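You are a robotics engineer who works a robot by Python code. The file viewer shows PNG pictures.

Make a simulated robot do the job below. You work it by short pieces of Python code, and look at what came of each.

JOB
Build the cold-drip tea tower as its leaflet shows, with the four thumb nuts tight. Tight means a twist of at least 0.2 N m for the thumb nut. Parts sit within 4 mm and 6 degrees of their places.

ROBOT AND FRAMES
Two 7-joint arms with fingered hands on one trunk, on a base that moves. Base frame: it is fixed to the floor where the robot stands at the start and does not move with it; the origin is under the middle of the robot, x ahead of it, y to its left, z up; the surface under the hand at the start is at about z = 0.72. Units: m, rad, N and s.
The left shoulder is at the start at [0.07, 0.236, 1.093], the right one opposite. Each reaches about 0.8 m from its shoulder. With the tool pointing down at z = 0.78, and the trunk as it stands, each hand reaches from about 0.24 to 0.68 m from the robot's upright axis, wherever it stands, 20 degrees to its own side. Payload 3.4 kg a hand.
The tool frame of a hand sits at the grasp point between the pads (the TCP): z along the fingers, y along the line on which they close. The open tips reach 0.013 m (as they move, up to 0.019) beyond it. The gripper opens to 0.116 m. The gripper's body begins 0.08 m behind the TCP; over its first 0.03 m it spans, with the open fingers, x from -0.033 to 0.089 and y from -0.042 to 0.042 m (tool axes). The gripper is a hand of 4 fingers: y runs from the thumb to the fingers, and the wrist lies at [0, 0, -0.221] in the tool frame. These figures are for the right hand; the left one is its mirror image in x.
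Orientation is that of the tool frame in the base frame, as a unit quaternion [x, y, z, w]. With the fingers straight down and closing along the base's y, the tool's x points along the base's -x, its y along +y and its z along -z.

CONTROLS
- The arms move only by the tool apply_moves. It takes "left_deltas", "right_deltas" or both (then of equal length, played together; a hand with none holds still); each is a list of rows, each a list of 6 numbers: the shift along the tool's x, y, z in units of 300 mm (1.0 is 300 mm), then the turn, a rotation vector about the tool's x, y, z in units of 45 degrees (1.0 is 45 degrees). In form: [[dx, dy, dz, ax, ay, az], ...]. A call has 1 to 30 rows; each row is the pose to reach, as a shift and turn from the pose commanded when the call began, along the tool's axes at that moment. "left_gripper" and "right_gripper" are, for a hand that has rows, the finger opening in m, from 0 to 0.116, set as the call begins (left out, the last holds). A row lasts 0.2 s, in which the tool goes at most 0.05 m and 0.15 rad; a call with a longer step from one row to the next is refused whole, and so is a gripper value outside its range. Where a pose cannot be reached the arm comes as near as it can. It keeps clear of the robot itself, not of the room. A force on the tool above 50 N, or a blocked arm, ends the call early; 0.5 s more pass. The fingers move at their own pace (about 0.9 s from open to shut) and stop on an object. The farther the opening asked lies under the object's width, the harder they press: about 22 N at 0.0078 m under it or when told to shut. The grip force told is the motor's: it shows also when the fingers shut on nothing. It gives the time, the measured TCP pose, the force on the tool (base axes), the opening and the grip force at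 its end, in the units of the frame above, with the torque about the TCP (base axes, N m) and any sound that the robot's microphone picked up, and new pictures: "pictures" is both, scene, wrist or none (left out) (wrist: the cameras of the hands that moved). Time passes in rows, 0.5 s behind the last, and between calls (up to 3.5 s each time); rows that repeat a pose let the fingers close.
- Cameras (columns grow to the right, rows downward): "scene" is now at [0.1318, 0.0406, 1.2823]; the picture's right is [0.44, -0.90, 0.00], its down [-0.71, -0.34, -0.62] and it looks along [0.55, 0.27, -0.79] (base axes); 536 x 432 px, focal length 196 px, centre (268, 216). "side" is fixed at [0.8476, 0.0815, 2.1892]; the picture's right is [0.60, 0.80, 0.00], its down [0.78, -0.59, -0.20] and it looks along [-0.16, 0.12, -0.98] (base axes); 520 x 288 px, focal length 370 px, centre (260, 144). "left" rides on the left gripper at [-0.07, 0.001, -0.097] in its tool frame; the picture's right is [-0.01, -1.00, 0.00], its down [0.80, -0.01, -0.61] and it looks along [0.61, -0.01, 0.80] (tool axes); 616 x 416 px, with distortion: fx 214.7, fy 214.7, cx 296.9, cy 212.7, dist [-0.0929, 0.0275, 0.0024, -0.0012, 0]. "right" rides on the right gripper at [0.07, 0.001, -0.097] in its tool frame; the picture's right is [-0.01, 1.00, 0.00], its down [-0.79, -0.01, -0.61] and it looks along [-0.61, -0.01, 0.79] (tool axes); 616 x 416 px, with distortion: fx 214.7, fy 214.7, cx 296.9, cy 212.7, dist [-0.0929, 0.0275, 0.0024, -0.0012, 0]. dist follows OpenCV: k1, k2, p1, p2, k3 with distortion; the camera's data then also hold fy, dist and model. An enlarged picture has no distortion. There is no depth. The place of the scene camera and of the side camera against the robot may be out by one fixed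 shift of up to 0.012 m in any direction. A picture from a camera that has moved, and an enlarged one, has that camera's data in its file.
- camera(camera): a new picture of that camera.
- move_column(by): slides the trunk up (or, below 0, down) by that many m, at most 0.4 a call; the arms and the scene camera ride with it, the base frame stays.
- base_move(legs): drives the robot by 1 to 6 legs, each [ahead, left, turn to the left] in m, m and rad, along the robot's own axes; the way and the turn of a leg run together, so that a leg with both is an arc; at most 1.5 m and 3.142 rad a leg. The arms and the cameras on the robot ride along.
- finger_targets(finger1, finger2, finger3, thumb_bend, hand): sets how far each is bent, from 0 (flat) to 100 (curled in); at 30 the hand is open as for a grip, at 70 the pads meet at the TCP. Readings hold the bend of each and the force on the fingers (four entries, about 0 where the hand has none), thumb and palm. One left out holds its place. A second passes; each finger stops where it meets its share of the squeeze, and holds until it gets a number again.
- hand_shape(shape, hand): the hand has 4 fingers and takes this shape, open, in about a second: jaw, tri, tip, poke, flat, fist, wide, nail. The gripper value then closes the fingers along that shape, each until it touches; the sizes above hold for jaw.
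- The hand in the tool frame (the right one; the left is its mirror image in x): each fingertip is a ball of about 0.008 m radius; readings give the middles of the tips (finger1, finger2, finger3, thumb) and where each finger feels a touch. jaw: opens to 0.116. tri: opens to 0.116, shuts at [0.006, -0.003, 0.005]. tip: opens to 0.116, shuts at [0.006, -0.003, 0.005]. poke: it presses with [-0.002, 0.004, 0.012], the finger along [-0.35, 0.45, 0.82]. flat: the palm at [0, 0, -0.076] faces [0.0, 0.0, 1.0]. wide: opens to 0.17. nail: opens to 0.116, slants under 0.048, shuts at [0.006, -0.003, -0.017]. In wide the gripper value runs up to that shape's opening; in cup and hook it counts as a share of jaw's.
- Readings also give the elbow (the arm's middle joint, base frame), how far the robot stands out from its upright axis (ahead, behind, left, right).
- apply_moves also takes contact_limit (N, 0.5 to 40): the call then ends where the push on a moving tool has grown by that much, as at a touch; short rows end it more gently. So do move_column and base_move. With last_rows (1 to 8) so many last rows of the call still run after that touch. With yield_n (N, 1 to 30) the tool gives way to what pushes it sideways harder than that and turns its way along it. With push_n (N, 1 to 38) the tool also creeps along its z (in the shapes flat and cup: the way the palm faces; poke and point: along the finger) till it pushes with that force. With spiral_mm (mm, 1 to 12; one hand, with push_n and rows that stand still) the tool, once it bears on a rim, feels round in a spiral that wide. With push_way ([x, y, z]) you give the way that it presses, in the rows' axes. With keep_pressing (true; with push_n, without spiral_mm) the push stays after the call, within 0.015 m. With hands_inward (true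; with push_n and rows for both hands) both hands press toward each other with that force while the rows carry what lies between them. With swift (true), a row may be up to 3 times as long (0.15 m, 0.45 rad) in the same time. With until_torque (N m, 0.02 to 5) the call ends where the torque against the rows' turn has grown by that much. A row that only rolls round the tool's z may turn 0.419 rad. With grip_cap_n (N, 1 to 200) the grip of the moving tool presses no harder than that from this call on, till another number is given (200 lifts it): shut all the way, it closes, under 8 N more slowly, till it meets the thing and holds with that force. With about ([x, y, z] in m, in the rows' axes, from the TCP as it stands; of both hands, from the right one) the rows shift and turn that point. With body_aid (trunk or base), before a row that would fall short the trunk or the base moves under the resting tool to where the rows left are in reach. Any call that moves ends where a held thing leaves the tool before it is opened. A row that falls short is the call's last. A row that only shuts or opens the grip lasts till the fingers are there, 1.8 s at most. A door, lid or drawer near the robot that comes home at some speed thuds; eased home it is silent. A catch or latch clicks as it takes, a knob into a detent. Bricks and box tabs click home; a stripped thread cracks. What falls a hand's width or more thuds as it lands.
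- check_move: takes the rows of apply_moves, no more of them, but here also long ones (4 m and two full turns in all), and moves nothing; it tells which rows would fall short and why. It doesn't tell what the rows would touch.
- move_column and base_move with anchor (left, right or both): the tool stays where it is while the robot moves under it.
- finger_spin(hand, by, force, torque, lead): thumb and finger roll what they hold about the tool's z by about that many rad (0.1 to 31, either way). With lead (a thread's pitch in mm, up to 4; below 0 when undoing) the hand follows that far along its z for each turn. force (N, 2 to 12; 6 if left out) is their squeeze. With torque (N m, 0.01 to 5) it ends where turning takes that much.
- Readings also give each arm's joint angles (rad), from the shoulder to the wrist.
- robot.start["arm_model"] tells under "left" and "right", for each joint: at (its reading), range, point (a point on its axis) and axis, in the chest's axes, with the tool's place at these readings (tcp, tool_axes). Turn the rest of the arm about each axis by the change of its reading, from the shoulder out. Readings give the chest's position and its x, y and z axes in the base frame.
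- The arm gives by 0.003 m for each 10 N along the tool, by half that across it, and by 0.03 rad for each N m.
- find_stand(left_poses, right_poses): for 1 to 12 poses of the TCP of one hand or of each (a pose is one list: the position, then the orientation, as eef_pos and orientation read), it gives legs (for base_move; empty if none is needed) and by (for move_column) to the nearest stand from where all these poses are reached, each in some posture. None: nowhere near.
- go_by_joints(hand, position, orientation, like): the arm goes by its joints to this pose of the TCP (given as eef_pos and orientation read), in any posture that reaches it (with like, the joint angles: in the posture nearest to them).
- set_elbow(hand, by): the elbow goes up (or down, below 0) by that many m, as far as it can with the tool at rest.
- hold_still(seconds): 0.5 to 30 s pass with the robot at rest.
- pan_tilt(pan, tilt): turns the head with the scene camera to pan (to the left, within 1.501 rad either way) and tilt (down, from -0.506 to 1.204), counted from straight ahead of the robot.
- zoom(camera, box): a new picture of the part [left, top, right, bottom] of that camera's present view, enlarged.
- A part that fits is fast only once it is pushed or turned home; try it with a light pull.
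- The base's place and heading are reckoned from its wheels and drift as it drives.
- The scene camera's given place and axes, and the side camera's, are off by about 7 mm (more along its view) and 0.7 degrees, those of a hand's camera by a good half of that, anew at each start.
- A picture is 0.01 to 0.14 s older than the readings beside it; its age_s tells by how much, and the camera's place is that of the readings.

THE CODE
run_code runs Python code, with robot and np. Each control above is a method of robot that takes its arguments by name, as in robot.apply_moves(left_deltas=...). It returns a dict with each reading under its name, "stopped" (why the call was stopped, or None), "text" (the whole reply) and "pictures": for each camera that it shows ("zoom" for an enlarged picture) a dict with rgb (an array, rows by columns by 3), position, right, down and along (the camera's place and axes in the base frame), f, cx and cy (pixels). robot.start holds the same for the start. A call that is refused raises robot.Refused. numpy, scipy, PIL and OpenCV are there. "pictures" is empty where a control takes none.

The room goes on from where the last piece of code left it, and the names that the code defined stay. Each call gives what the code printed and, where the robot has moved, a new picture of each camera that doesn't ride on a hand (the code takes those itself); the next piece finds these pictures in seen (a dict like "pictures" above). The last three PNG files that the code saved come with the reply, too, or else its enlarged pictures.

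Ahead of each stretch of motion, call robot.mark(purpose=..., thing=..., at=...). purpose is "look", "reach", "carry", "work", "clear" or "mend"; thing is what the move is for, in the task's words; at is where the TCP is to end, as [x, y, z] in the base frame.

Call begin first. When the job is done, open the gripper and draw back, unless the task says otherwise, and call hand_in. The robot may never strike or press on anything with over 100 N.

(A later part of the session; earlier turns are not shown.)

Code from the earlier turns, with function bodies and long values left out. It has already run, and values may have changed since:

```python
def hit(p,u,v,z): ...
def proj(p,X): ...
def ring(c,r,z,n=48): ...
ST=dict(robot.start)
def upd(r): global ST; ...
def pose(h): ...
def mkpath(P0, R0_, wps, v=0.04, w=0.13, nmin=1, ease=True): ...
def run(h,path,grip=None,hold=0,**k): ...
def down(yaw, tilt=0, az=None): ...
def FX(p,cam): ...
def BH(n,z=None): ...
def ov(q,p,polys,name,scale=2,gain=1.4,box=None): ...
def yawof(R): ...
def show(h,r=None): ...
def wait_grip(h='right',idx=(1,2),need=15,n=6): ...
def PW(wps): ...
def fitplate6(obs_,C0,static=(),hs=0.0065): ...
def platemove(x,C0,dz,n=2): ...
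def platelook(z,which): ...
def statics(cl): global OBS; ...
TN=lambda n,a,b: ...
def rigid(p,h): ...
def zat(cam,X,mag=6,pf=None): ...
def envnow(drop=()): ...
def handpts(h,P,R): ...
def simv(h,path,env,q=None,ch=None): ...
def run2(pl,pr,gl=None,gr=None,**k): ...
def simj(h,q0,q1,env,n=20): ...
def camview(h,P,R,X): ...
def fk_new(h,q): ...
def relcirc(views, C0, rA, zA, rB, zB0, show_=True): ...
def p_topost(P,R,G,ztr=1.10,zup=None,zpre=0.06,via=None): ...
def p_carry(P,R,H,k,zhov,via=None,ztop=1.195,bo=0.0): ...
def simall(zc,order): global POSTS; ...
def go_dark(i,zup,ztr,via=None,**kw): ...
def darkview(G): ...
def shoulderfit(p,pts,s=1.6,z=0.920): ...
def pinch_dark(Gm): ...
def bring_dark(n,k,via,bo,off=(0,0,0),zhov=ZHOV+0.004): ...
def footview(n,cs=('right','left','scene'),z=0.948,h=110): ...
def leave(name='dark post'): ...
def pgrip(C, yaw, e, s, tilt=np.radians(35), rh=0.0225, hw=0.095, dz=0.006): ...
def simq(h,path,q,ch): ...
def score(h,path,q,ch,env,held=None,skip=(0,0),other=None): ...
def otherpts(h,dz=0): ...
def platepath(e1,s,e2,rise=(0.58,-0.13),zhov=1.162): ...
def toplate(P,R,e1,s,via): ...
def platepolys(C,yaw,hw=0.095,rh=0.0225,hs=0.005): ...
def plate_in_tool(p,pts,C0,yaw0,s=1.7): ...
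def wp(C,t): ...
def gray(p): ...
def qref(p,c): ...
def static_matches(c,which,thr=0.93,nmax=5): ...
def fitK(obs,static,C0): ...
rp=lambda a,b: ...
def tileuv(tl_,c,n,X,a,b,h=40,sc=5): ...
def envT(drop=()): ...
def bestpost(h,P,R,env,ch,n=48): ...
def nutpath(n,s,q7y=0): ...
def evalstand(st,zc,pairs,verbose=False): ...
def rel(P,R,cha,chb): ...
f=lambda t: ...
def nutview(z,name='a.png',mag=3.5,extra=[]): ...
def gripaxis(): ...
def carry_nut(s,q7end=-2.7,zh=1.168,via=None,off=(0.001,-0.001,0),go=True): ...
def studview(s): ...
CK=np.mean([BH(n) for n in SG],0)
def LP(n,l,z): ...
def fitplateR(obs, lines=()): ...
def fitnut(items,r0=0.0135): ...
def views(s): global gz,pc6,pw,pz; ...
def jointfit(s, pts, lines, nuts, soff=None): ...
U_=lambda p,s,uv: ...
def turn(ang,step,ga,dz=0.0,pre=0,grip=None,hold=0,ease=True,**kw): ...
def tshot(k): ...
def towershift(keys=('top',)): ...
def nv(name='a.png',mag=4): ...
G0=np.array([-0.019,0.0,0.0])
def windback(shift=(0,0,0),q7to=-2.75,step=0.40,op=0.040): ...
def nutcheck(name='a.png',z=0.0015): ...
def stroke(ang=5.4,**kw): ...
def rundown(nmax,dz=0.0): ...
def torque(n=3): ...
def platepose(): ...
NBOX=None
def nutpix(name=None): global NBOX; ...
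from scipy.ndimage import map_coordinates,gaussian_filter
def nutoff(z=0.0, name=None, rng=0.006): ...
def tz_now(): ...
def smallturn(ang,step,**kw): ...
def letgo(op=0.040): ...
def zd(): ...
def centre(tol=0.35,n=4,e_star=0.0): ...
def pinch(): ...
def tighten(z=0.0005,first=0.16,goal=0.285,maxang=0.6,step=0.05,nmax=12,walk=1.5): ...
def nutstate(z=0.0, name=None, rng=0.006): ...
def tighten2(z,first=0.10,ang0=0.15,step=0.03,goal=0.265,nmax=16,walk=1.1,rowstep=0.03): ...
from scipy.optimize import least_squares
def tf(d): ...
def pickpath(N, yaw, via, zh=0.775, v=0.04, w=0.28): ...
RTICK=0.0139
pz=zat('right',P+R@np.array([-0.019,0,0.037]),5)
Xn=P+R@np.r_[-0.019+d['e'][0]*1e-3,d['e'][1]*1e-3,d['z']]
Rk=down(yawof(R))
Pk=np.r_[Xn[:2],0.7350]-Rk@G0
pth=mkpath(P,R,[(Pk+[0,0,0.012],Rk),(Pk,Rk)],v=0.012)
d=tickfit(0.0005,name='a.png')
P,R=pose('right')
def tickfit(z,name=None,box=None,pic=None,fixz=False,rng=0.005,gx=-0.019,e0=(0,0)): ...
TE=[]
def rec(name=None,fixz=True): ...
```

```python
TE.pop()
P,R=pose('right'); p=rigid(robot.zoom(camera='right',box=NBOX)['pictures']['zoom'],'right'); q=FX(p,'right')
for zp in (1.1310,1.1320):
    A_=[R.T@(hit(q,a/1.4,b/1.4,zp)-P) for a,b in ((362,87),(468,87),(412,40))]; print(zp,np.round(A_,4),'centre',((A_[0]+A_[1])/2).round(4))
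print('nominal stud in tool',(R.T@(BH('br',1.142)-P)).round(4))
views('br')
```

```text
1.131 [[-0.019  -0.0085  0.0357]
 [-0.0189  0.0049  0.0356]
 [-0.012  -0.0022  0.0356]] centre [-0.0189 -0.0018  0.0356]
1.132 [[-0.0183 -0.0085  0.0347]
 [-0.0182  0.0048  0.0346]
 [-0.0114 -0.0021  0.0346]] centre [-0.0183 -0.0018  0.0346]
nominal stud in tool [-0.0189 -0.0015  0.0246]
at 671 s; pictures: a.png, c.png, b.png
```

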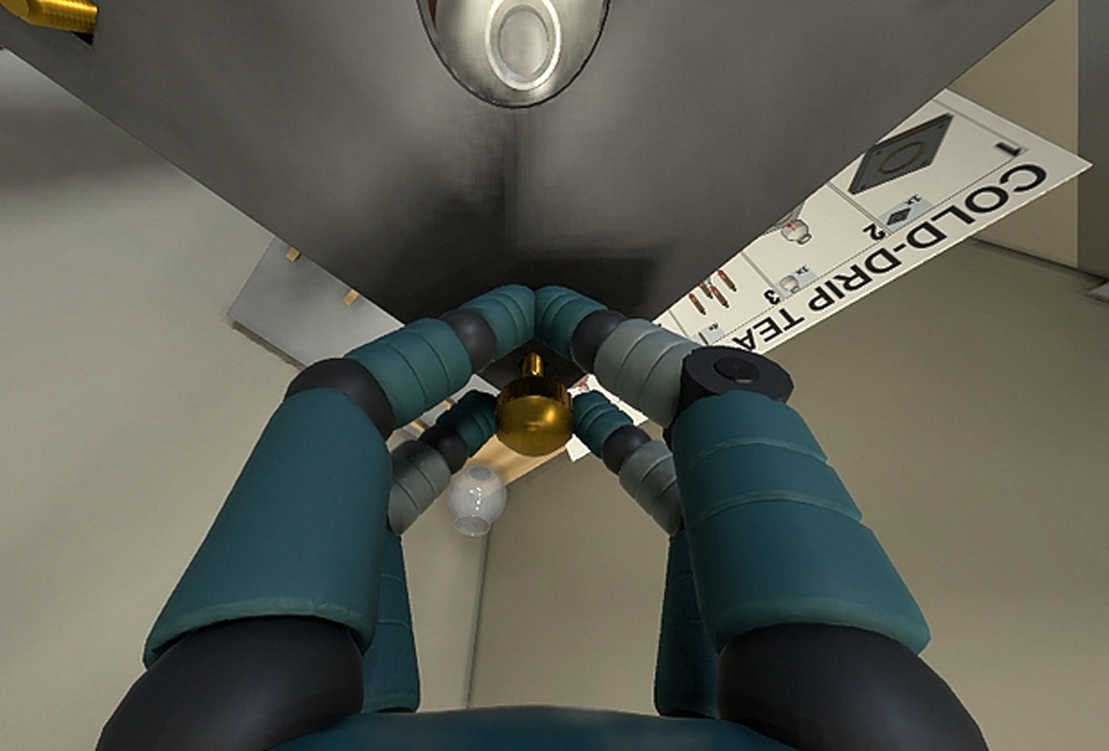

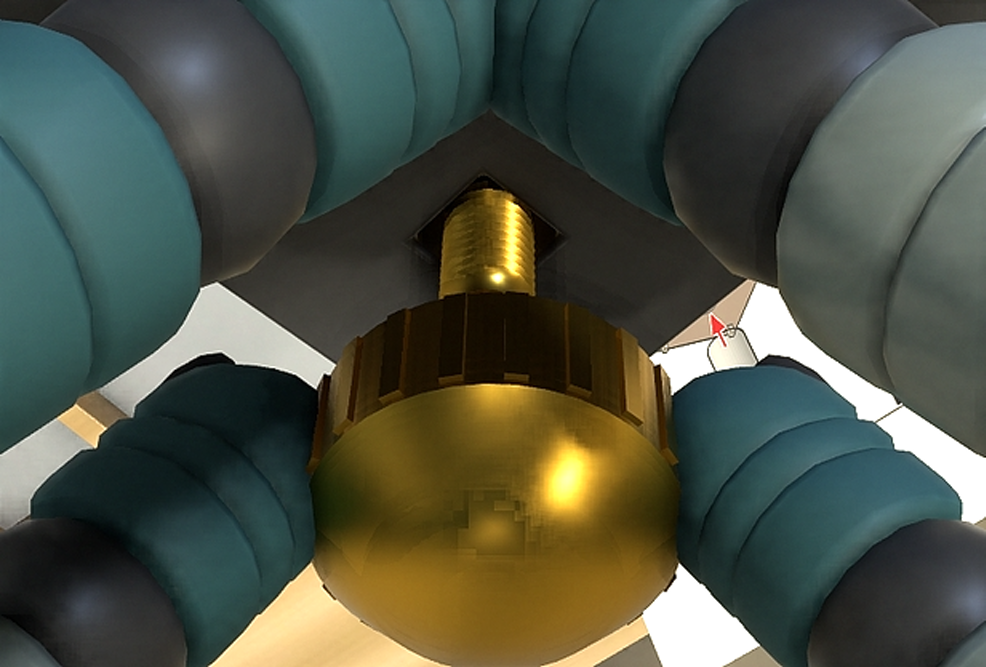

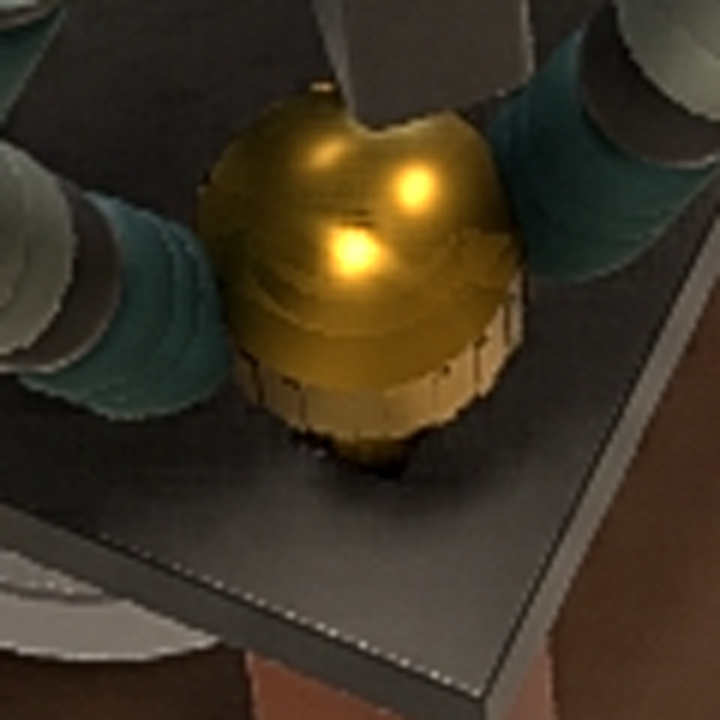

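```python
P,R=pose('right'); s_=R@np.array([0.0008,-0.0006,0]); s_[2]=0
zs_=[1.163,1.160,1.158,1.156,1.154,1.1525,1.151,1.1495,1.148]
pth=[(np.r_[(P+s_)[:2],z_],R) for z_ in zs_]
run('right',pth,contact_limit=2.5); show('right'); print(ST['right_touch'])
p=nutcheck(); print(towershift(('top','base')))
```

```text
right t=675.2 stop: stopped in row 9 (right hand): the force on the tool changed by as much as was asked; the commanded pose now lies on the row's line, as far along as the tool got | P [0.4304 0.3114 1.1516] tb [0.521  0.1036 1.1516] z [ 0.001 -0.006 -1.   ] yaw -0.317 F [0.2, -0.9, 0.7] T [-0.03, -0.02, 0.0] gap 0.0077 ff [0.0, 12.5, 12.5, 0.0, 0.0, 0.1] q [ 1.84  0.95 -1.71  1.69 -1.41  1.63 -2.69] elbow [ 0.4  -0.18  1.35] chestz 1.306 []
[None, [-0.0186, 0.0123, 0.0038], [-0.0184, -0.0139, 0.0036], None]
{'base': [0.0, 0.0]}
at 678 s; pictures: scene, side, a.png
```

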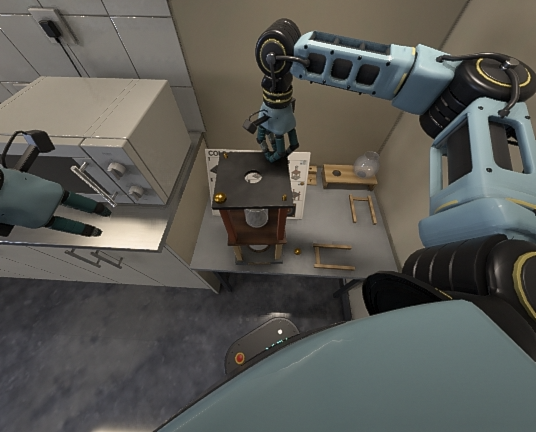

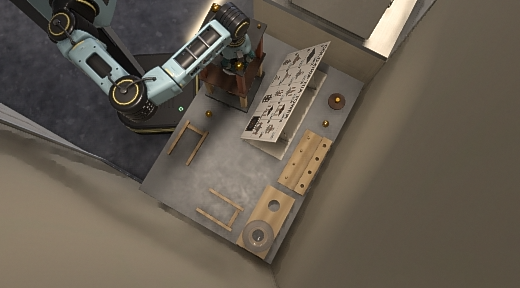

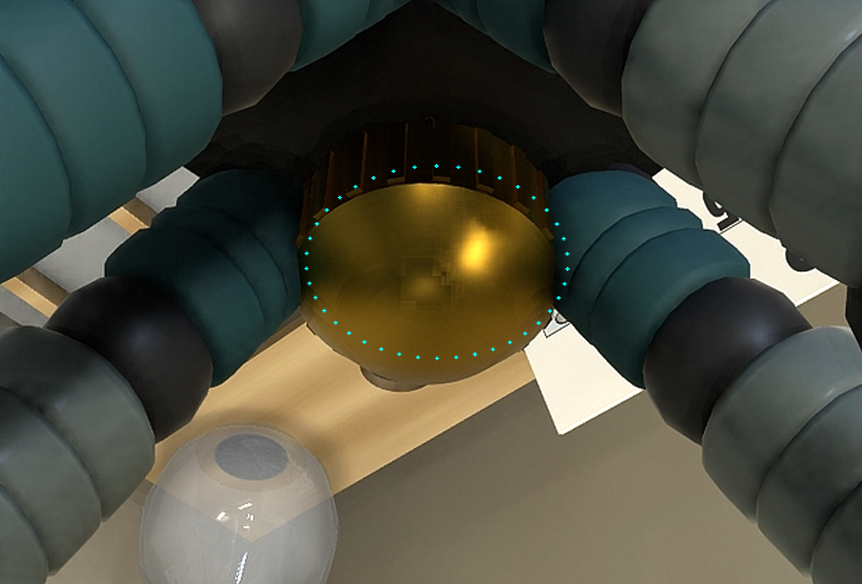

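```python
def stroke2(ang,ga=None,step=0.2001,pre=0,push=0.0,pitch=0.0014,ut=0.09,grip=None,**kw):
    ga=G0 if ga is None else np.asarray(ga); ang=min(ang,2.82-ST['right_joint angles'][6])
    n=int(np.ceil(ang/step)); sp=np.ones(n+1); sp[0]=sp[-1]=0.5; t=np.cumsum(sp)/sp.sum()
    rows=[[0.0]*6]*pre+[[0,0,float((push*min(1,(i+1)/2)+pitch*ang*k/(2*np.pi))/0.3),0,0,float(ang*k/(np.pi/4))] for i,k in enumerate(t)]
    a=dict(right_deltas=rows,about=[float(x_) for x_ in ga],until_torque=ut,**kw)
    if step>0.15: a['swift']=True
    if grip is not None: a['right_gripper']=float(grip)
    P,R=pose('right'); q7=ST['right_joint angles'][6]; upd(robot.apply_moves(**a)); P2,R2=pose('right')
    print('t %.1f q7 %.2f->%.2f axis moved'%(ST['clock'],q7,ST['right_joint angles'][6]),(P2+R2@ga-P-R@ga).round(4),'z %.4f'%P2[2],'F',ST['right_wrist_force'],'tz %.3f'%tz_now(),'ff',ST['right_finger forces'][1:3],ST['stopped'],[l for l in ST['text'].split('\n') if 'sound' in l or 'heard' in l])
robot.mark(purpose='work',thing='back-right thumb nut',at=[float(x_) for x_ in pose('right')[0]])
rec(); print(TE[-1])
stroke2(5.5,ga=[-0.0195,-0.001,0],push=0.0008,ut=0.10)
print(tf(rec('a.png')),nutoff(0.0001),towershift(('top','base')))
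```

```text
(675.2, np.float64(-1.76), np.float64(-1.71), 0.0001, -0.0186, -0.0184, 12.5, np.float64(0.007529640652038795))
t 685.5 q7 -2.69->2.81 axis moved [-0.0002  0.0009 -0.0024] z 1.1492 F [0.7, 0.4, 2.5] tz 0.030 ff [12.9, 13.1] None []
{'e': array([-2.25, -1.49]), 'z': 0.0001, 'n': 7, 'rms': 1.32, 'ph': 0.045, 'pt': -0.121} [-1.4 -1.2] {'base': [0.0, -0.0]}
at 689 s; pictures: scene, side, a.png
```

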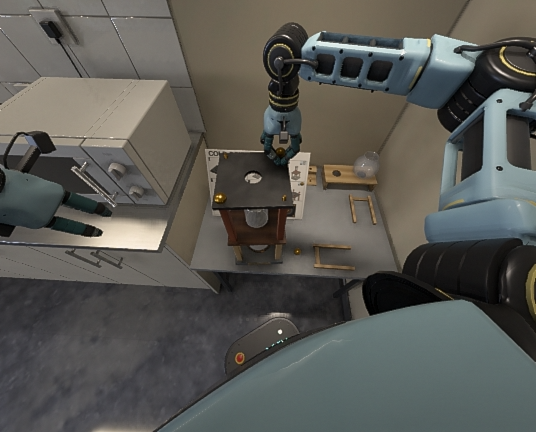

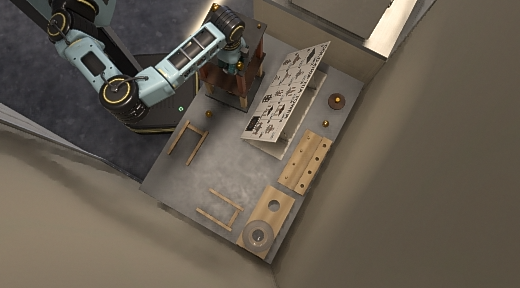

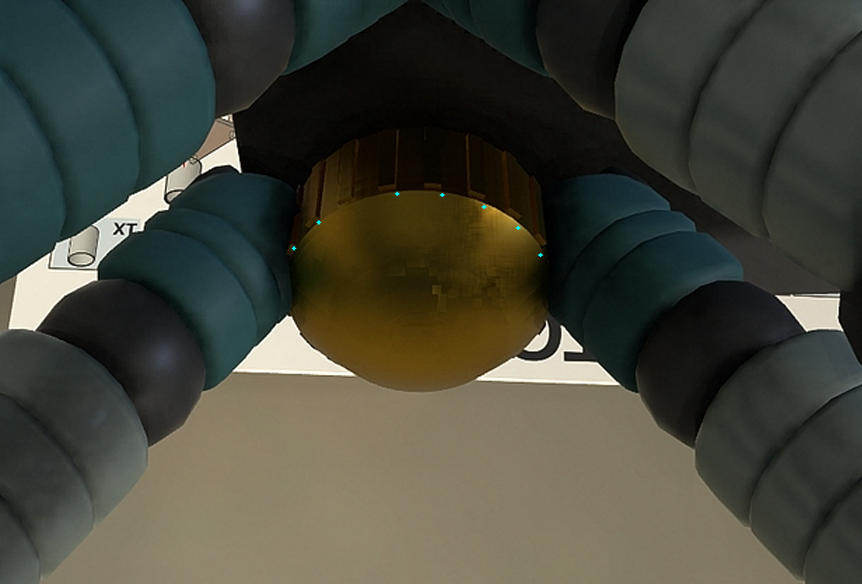

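```python
windback(shift=(-0.0008,-0.0006,-0.0003)); print(nutoff(0.0005,name='a.png'))
```

```text
t 695.2 back q7 -2.75 axis moved [ 0.0006 -0.0004 -0.0002] z 1.1490 F [1.2, -0.3, -0.8] ff [0.0, 0.0, 0.0, 0.0, 0.0, 0.0] None [ 1.81  0.96 -1.68  1.7  -1.43  1.64 -2.75]
[-2.3 -0.2]
at 695 s; pictures: scene, side, a.png
```

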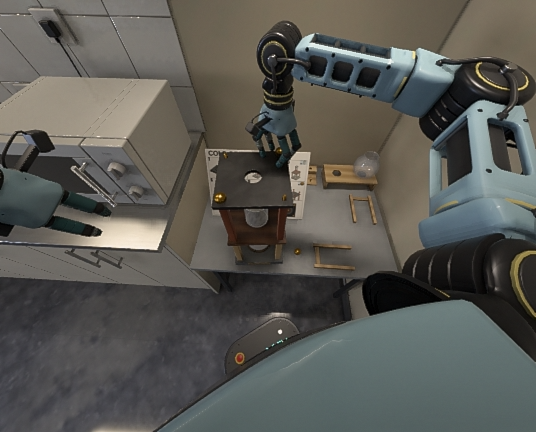

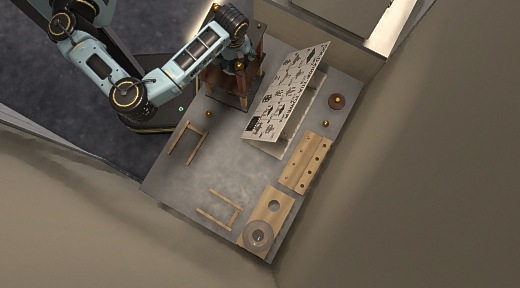

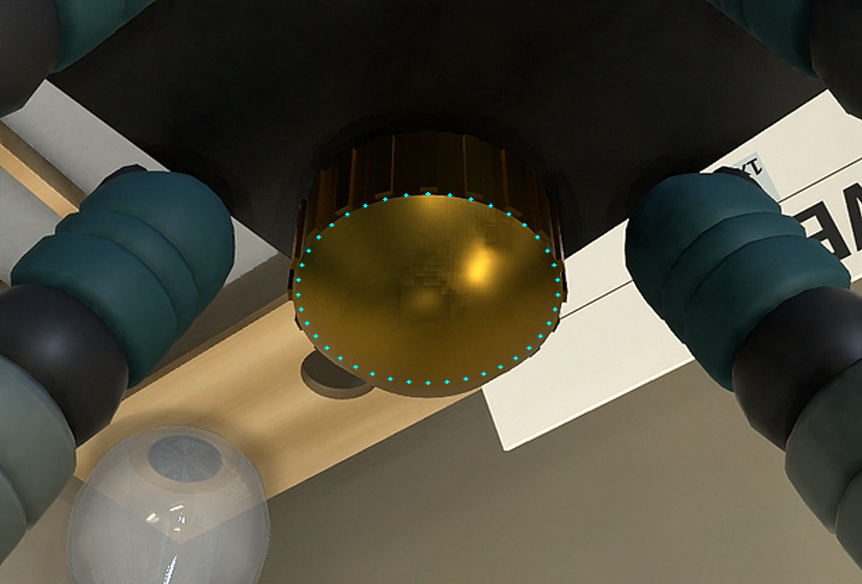

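```python
PIC_LIT=d['pic']; print(tf(d))
REDGE=0.0135
def edgefit(z,name=None,pic=None,lim=1.5,fixz=False,gx=-0.019,rng=0.005):
    if pic is None:
        P,R=pose('right'); p=rigid(robot.zoom(camera='right',box=NBOX)['pictures']['zoom'],'right')
    else: P,R,p=pic
    q=FX(p,'right'); im=np.asarray(p['rgb']).astype(float); g=gaussian_filter(np.log(im[...,0]+im[...,1]+25),0.7)
    def prj(C,t,r): return proj(q,P+(C+r*np.c_[np.cos(t),np.sin(t),0*t])@R.T)-0.5
    smp=lambda uv:map_coordinates(g,uv[:,::-1].T,order=1)
    t=np.linspace(-1.15,1.15,60)
    def sc(ex,ey):
        C=np.array([gx+ex,ey,z]); dd=smp(prj(C,t,0.0132))-smp(prj(C,t,0.01375)); return np.mean(np.sqrt(np.abs(dd))*np.where(dd>0,1,0.5))
    G=np.arange(-rng,rng+1e-9,0.0004); S=np.array([[sc(a,b) for b in G[3:-3]] for a in G]); i,j=np.unravel_index(S.argmax(),S.shape); v=np.array([G[i],G[3+j],z])
    t=np.linspace(-lim,lim,140)
    for it,hw in enumerate((0.0006,0.0004,0.0003)):
        C=np.array([gx+v[0],v[1],v[2]]); rs=REDGE+np.linspace(-hw,hw,25); prof=np.array([smp(prj(C,t,r_)) for r_ in rs]); gr=-np.gradient(prof,axis=0)
        k=gr.argmax(0); ok=(k>0)&(k<24)&(gr.max(0)>0.25*np.median(gr.max(0))); ob=np.array([prj(C,t[i:i+1],rs[k[i]])[0] for i in range(len(t))])[ok]+0.5
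        def f(v_):
            Xz=[R.T@(np.asarray(q['position'])-P)][0]; dirs=((ob[:,0:1]-q['cx'])/q['f']*np.asarray(q['right'])+(ob[:,1:2]-q['cy'])/q['f']*np.asarray(q['down'])+np.asarray(q['along']))@R
            X=Xz+dirs*((v_[2]-Xz[2])/dirs[:,2:3]); return np.r_[(np.hypot(X[:,0]-gx-v_[0],X[:,1]-v_[1])-REDGE)/0.00005,(v_[2]-z)/0.001*(100 if fixz else 0.3)]
        s=least_squares(f,v,x_scale=1e-3,loss='cauchy',f_scale=1.0); v=s.x
    if name: ov(q,p,[y_[None] for y_ in P+(ring([gx+v[0],v[1]],REDGE,v[2],40))@R.T],name,1.4,1.4)
    return dict(e=(v[:2]*1000).round(2),z=round(float(v[2]),5),n=int(ok.sum()),mad=round(float(np.median(np.abs(s.fun[:-1]))),2),Z=round(float((P+R@np.array([gx+v[0],v[1],v[2]]))[2]),4),pic=(P,R,p))
for lim in (1.2,1.5,1.7): print(lim,tf(edgefit(0.0001,pic=PIC_LIT,lim=lim,name='b.png')),tf(edgefit(-0.001,lim=lim,name='a.png')))
```

```text
{'e': array([-0.22,  0.66]), 'z': 9e-05, 'n': 13, 'rms': 0.33, 'ph': 0.312, 'pt': 0.058}
1.2 {'e': array([3.61, 0.58]), 'z': -0.00392, 'n': 87, 'mad': 0.66, 'Z': 0.739} {'e': array([ 0.39, -0.25]), 'z': -0.00291, 'n': 115, 'mad': 0.49, 'Z': 1.1519}
1.5 {'e': array([0.97, 0.66]), 'z': -0.00046, 'n': 84, 'mad': 1.05, 'Z': 0.7355} {'e': array([ 0.85, -0.26]), 'z': -0.00349, 'n': 116, 'mad': 0.57, 'Z': 1.1525}
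1.7 {'e': array([1.05, 0.65]), 'z': -0.00058, 'n': 80, 'mad': 1.31, 'Z': 0.7356} {'e': array([ 0.7 , -0.27]), 'z': -0.00331, 'n': 108, 'mad': 0.56, 'Z': 1.1523}
at 695 s; pictures: b.png, a.png
```

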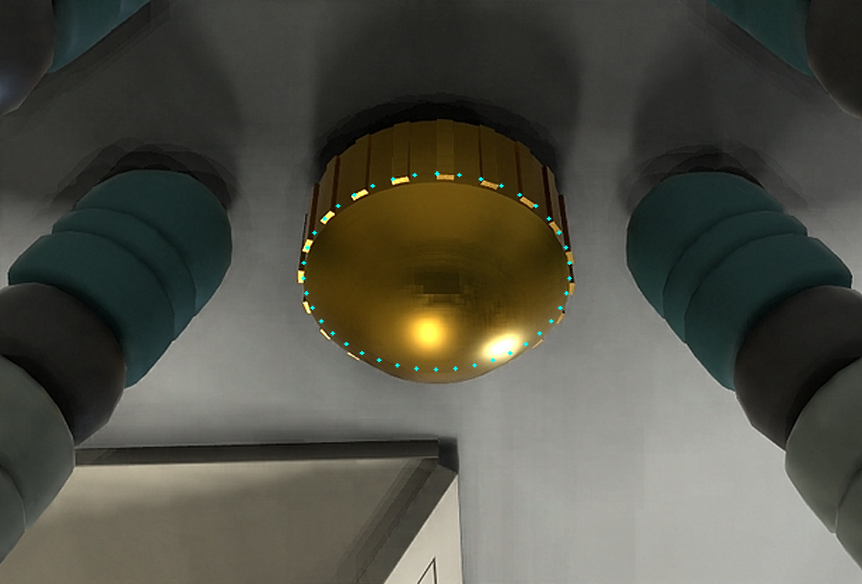

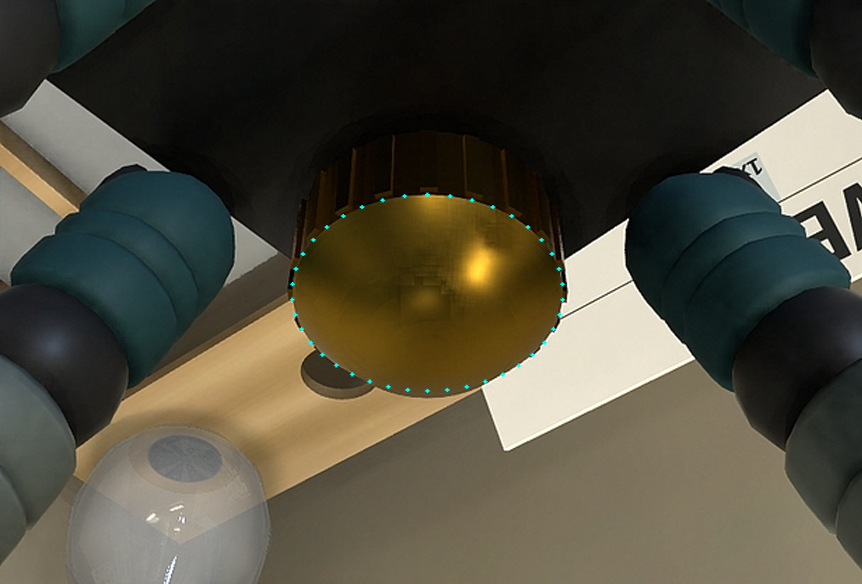

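```python
EF=[tf(edgefit(-0.002,lim=1.6))]
stroke2(5.5,pre=2,push=0.0005,grip=0.0,ut=0.10)
print(tf(edgefit(-0.003,lim=1.1,fixz=True,name='a.png')),ST['right_touch'],towershift(('top','base')))
```

```text
Traceback (most recent call last):
  File "code241", line 3, in <module>
    stroke2(5.5,pre=2,push=0.0005,grip=0.0,ut=0.10)
    ~~~~~~~^^^^^^^^^^^^^^^^^^^^^^^^^^^^^^^^^^^^^^^^
  File "code238", line 9, in stroke2
    P,R=pose('right'); q7=ST['right_joint angles'][6]; upd(robot.apply_moves(**a)); P2,R2=pose('right')
                                                           ~~~~~~~~~~~~~~~~~^^^^^
Refused: the rows must be a list of 1 to 30 entries
at 695 s; pictures: 1300_zoom.png
```

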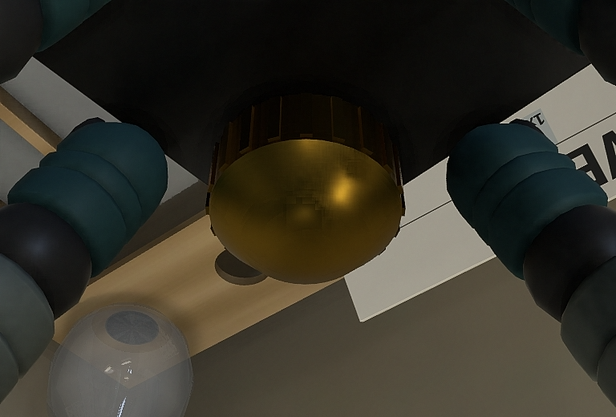

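```python
stroke2(5.5,step=0.21,pre=2,push=0.0005,grip=0.0,ut=0.10)
print(tf(edgefit(-0.003,lim=1.1,fixz=True,name='a.png')),ST['right_touch'],towershift(('top','base')))
```

```text
t 707.3 q7 -2.75->2.73 axis moved [-0.0001 -0.0012 -0.0024] z 1.1466 F [-1.2, -1.0, 0.6] tz 0.072 ff [12.8, 11.3] None []
{'e': array([-2.47, -1.01]), 'z': -0.003, 'n': 121, 'mad': 0.51, 'Z': 1.1496} [None, [-0.0199, 0.0113, 0.0041], [-0.02, -0.0138, 0.0041], None] {'base': [0.0, -0.0]}
at 707 s; pictures: scene, side, a.png
```

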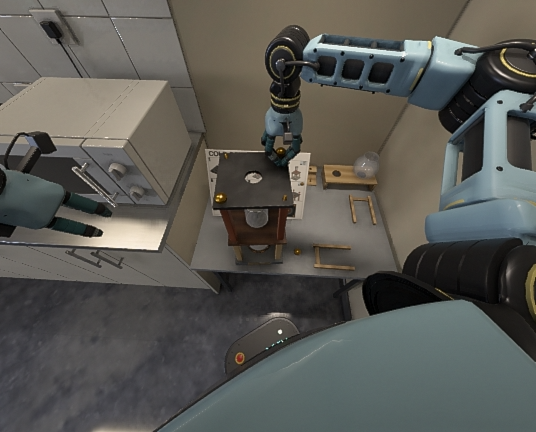

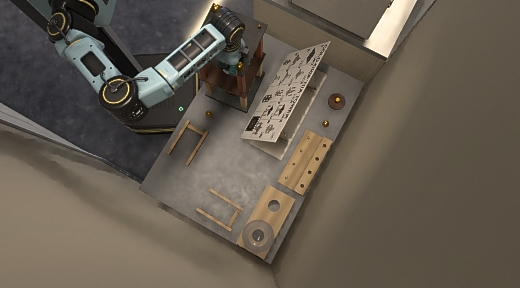

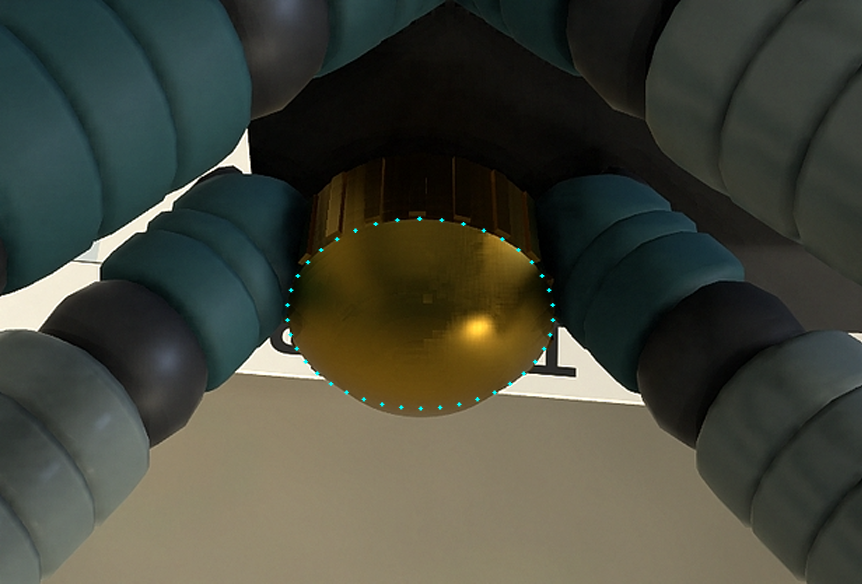

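```python
windback(shift=(0,0,-0.002)); e_=edgefit(-0.002,lim=1.6,name='a.png'); EF.append(tf(e_)); print(EF)
```

```text
t 711.9 back q7 -2.73 axis moved [0.0012 0.     0.0015] z 1.1481 F [0.3, 0.3, -0.3] ff [0.0, 0.0, 0.0, 0.0, 0.1, 0.0] None [ 1.81  0.97 -1.69  1.7  -1.43  1.64 -2.73]
[{'e': array([ 0.76, -0.26]), 'z': -0.00339, 'n': 117, 'mad': 0.61, 'Z': 1.1524}, {'e': array([0.69, 0.65]), 'z': -0.00221, 'n': 118, 'mad': 0.53, 'Z': 1.1503}]
at 712 s; pictures: scene, side, a.png
```

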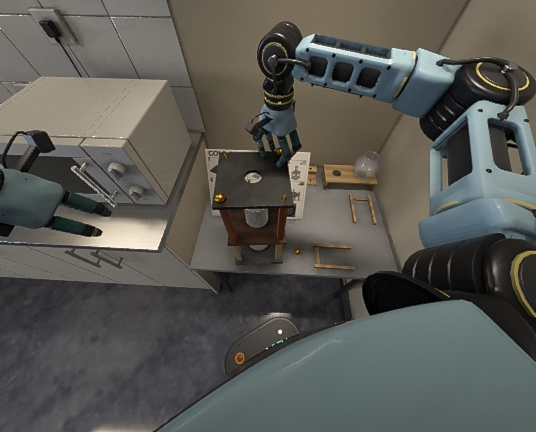

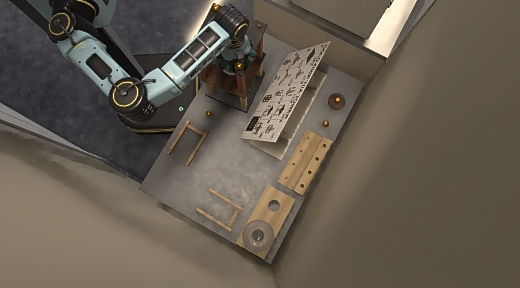

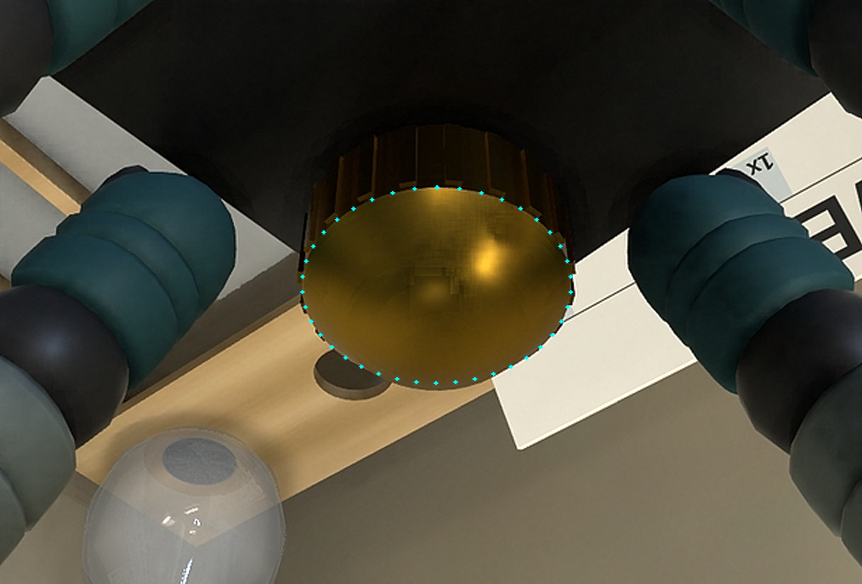

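```python
P,R=pose('right'); run('right',[(P,R)],grip=0.0); print(ST['right_finger forces'])
stroke2(5.5,pre=1,step=0.21,push=0.0,pitch=0.001,ut=0.09)
print(tf(edgefit(-0.0022,lim=1.1,fixz=True,name='b.png')),ST['right_touch'],towershift(('top','base')))
if not ST['stopped']:
    windback(shift=(0,0,-0.0012)); e_=edgefit(-0.001,lim=1.6,name='a.png'); EF.append(tf(e_)); print(EF[-1])
```

```text
[0.0, 11.4, 11.4, 0.0, 0.1, 0.0]
t 721.3 q7 -2.73->2.75 axis moved [ 0.0004 -0.0002 -0.0032] z 1.1453 F [0.7, -0.6, -2.0] tz 0.038 ff [11.9, 12.0] None []
{'e': array([0.81, 1.27]), 'z': -0.0022, 'n': 129, 'mad': 0.49, 'Z': 1.1474} [None, [-0.0192, 0.0145, 0.0039], [-0.0178, -0.0117, 0.0037], None] {'base': [0.0, -0.0]}
t 725.9 back q7 -2.73 axis moved [-0.002   0.0005  0.0035] z 1.1488 F [-0.6, -0.6, -0.3] ff [0.0, 0.0, 0.1, 0.1, 0.1, 0.1] None [ 1.82  0.97 -1.69  1.71 -1.42  1.63 -2.73]
{'e': array([-0.  ,  0.29]), 'z': -0.00101, 'n': 118, 'mad': 0.5, 'Z': 1.1498}
at 726 s; pictures: scene, side, b.png, a.png
```

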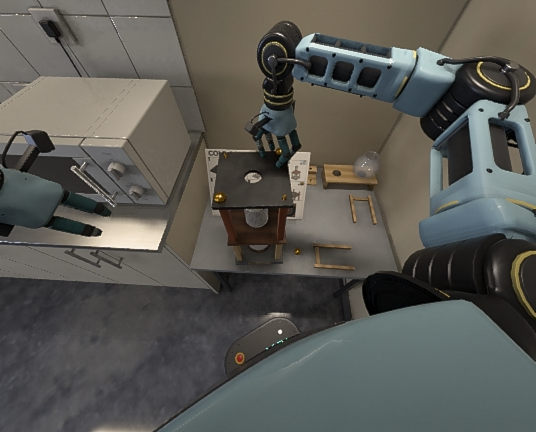

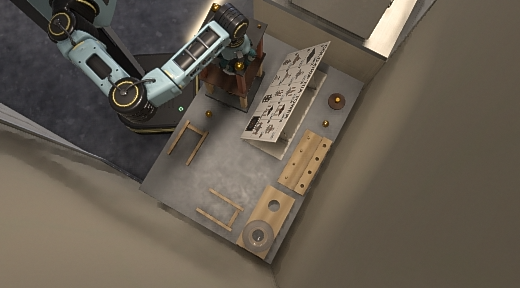

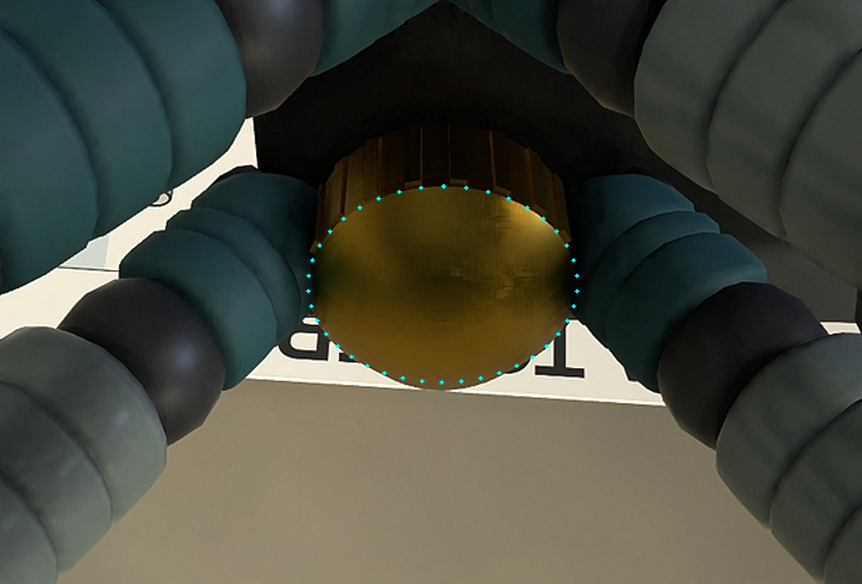

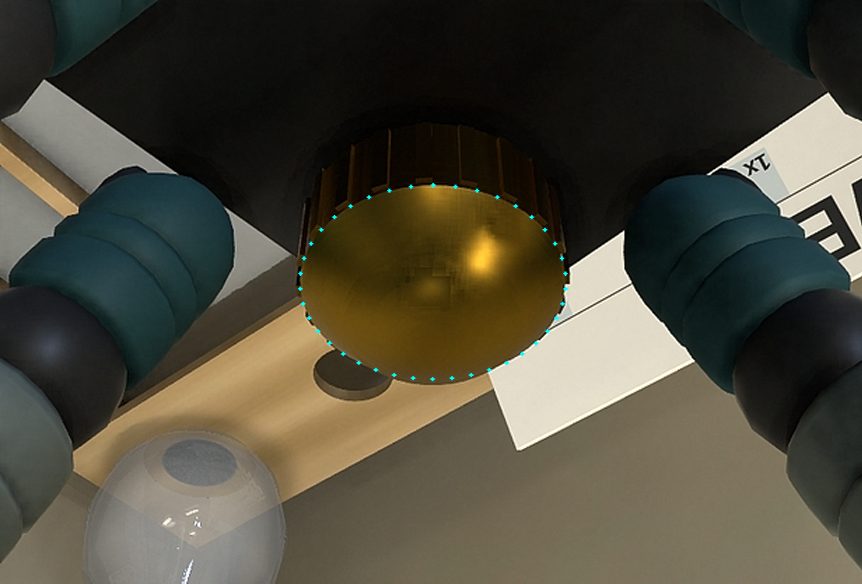

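```python
def edgeline(g,a,b,n=40,hw=6):
    a=np.array(a,float); b=np.array(b,float); d=(b-a)/np.linalg.norm(b-a); nn=np.array([-d[1],d[0]]); s=np.linspace(-hw,hw,49); out=[]
    for t in np.linspace(0,1,n):
        c=a+(b-a)*t; pr=map_coordinates(g,(c[None]+s[:,None]*nn)[:,::-1].T-0.5,order=1); gr=np.abs(np.gradient(pr)); k=gr.argmax(); W=np.clip(gr-0.5*gr[k],0,None)*(np.abs(s-s[k])<2.5); out.append(c+nn*(W@s)/W.sum())
    return np.array(out)
def nutheight(e_,segs):
    P,R,p=e_['pic']; q=FX(p,'right'); im=np.asarray(p['rgb']).astype(float); g=gaussian_filter(im.sum(-1),0.7)
    L=[np.concatenate([edgeline(g,np.array(a)/1.4,np.array(b)/1.4) for a,b in S_]) for S_ in segs]; C=np.asarray(q['position'])
    N=P+R@np.r_[-0.019+e_['e'][0]*1e-3,e_['e'][1]*1e-3,e_['z']]
    for zp in (1.130,1.132,1.134):
        A=[];B=[]
        for l in L:
            X=np.array([hit(q,a,b,zp)[:2] for a,b in l]); m=X.mean(0); d=np.linalg.svd(X-m)[2][0]; nn=np.array([-d[1],d[0]])
            if nn@(CK[:2]-m)<0: nn=-nn
            A.append(nn); B.append(nn@m+0.0195)
        S=np.linalg.solve(np.array(A),np.array(B)); dr=N-C; t=((S-C[:2])@dr[:2])/(dr[:2]@dr[:2]); Y=C+t*dr
        print(zp,'angle %.1f'%np.degrees(np.arccos(A[0]@A[1])),'stud',S.round(4),'h %.4f'%(Y[2]-zp),'side miss %.4f'%np.linalg.norm(Y[:2]-S),'z tool %.4f'%(R.T@(Y-P))[2])
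nutheight(e_,[[((60,92),(150,157)),((240,222),(290,258))],[((580,254),(620,228)),((730,160),(810,108))]])
```

```text
1.13 angle 89.8 stud [0.451  0.3051] h 0.0160 side miss 0.0010 z tool 0.0027
1.132 angle 89.8 stud [0.4489 0.3056] h 0.0163 side miss 0.0010 z tool 0.0005
1.134 angle 89.8 stud [0.4468 0.3062] h 0.0165 side miss 0.0009 z tool -0.0018
at 726 s; pictures: none, as the robot has not moved
```

```python
P,R=pose('right'); run('right',[(P,R)],grip=0.0,grip_cap_n=200); print(ST['right_finger forces']); rec.z=-0.001
print(tf(edgefit(rec.z,lim=1.1,fixz=True)))
stroke2(4.0,step=0.2,pitch=0.0008,ut=0.08)
e_=edgefit(rec.z,lim=1.1,fixz=True,name='b.png'); print(tf(e_),ST['right_touch'])
```

```text
[0.1, 18.9, 18.8, 0.1, 0.1, 0.0]
{'e': array([0.66, 0.31]), 'z': -0.001, 'n': 128, 'mad': 0.5, 'Z': 1.1492}
t 735.7 q7 -2.73->1.18 axis moved [-0.0012  0.0005  0.    ] z 1.1482 F [0.6, 0.7, -0.5] tz 0.048 ff [18.5, 19.0] None []
{'e': array([1.6, 0.4]), 'z': -0.001, 'n': 84, 'mad': 1.7, 'Z': 1.1492} [None, [-0.0185, 0.0147, 0.0033], [-0.0191, -0.0131, 0.0037], None]
at 736 s; pictures: scene, side, b.png
```

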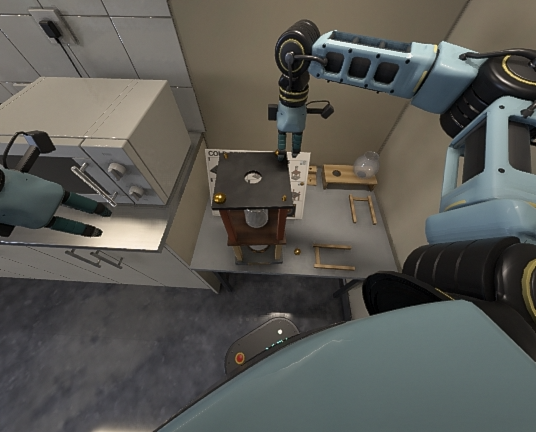

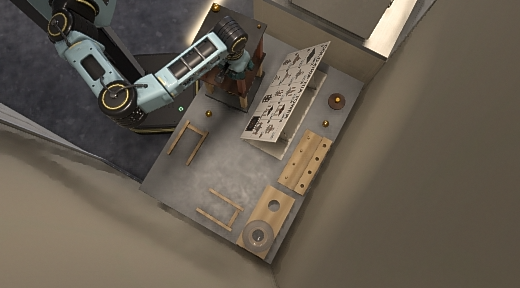

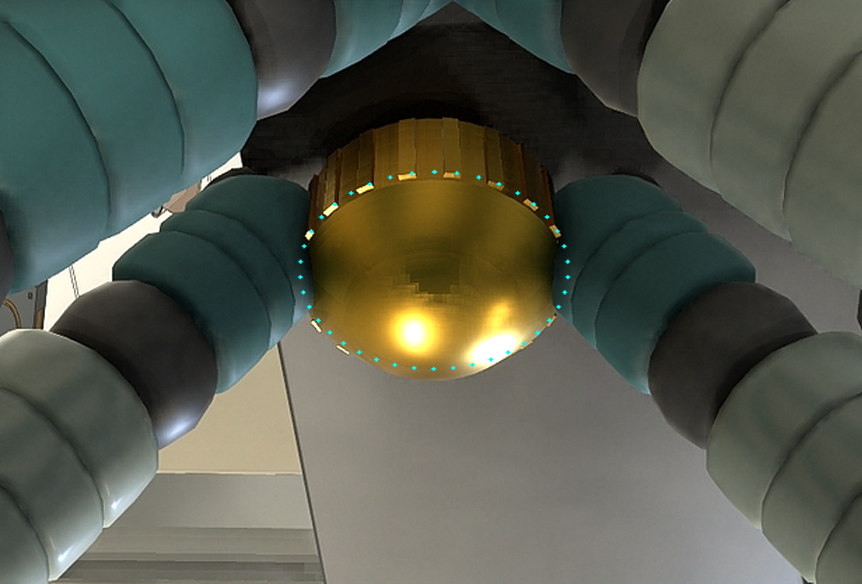

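```python
print(tf(tickfit(0.0,name='b.png')),tf(tickfit(0.0,fixz=True)))
stroke2(1.62,step=0.075,pitch=0.0008,ut=0.07)
print(tf(edgefit(rec.z,lim=1.1,fixz=True,name='a.png')),ST['right_touch'])
```

```text
{'e': array([-0.54,  0.34]), 'z': 0.00085, 'n': 11, 'rms': 1.11, 'ph': 0.313, 'pt': 0.124} {'e': array([0.11, 0.33]), 'z': 0.0, 'n': 8, 'rms': 0.78, 'ph': 0.0, 'pt': 0.125}
t 740.7 q7 1.18->2.87 axis moved [ 0.0005 -0.0006  0.0002] z 1.1484 F [0.3, 0.8, -0.8] tz 0.034 ff [18.7, 18.7] None []
{'e': array([0.69, 0.23]), 'z': -0.001, 'n': 139, 'mad': 0.52, 'Z': 1.1493} [None, [-0.0173, 0.0133, 0.0041], [-0.0195, -0.0124, 0.0041], None]
at 741 s; pictures: scene, side, b.png, a.png
```

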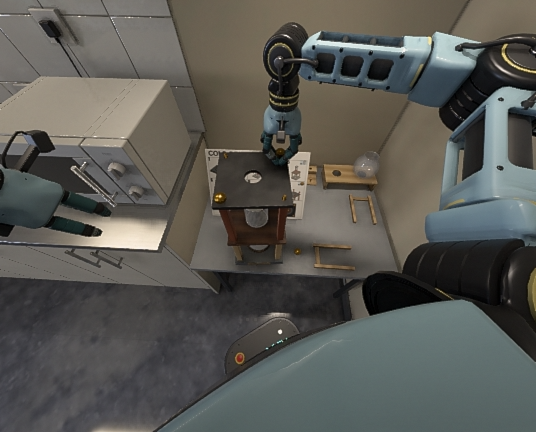

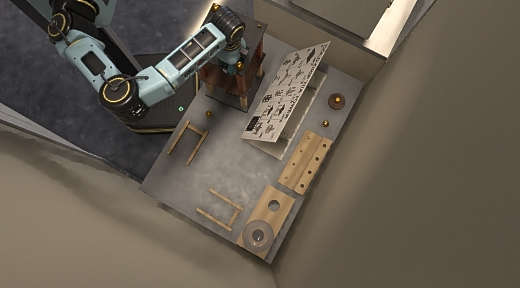

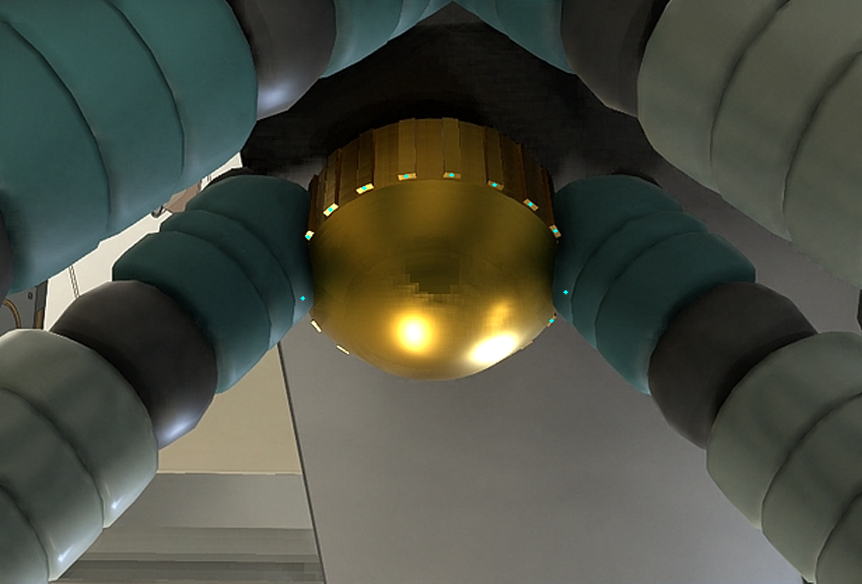

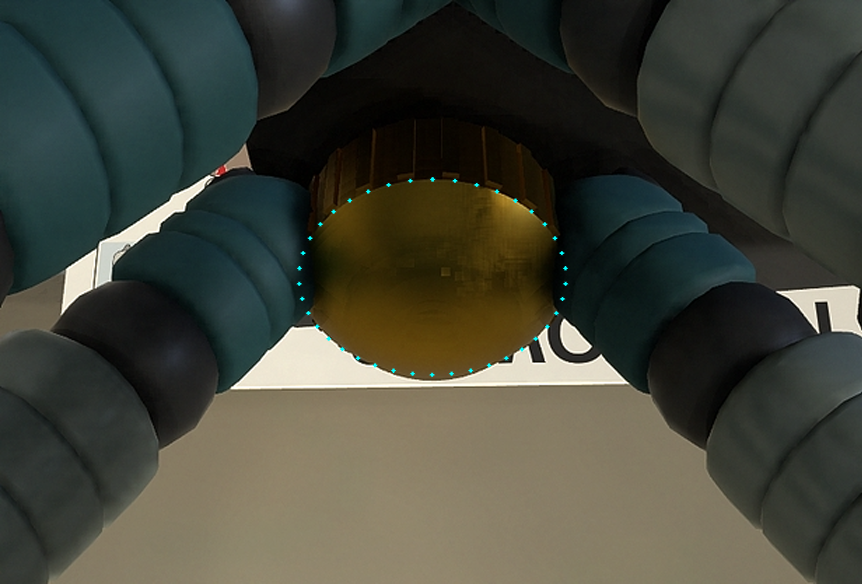

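```python
REDGE=0.01368
windback(shift=(0,0,0.0003)); e_=edgefit(0.0005,lim=1.6,name='a.png'); EF.append(tf(e_)); print(EF[-1])
```

```text
t 745.4 back q7 -2.73 axis moved [0.0008 0.0011 0.0003] z 1.1486 F [-0.1, 0.4, 0.3] ff [0.1, 0.0, 0.0, 0.0, 0.0, 0.0] None [ 1.79  0.96 -1.67  1.7  -1.44  1.64 -2.73]
{'e': array([-0.36, -0.29]), 'z': 0.00121, 'n': 119, 'mad': 0.51, 'Z': 1.1474}
at 745 s; pictures: scene, side, a.png
```

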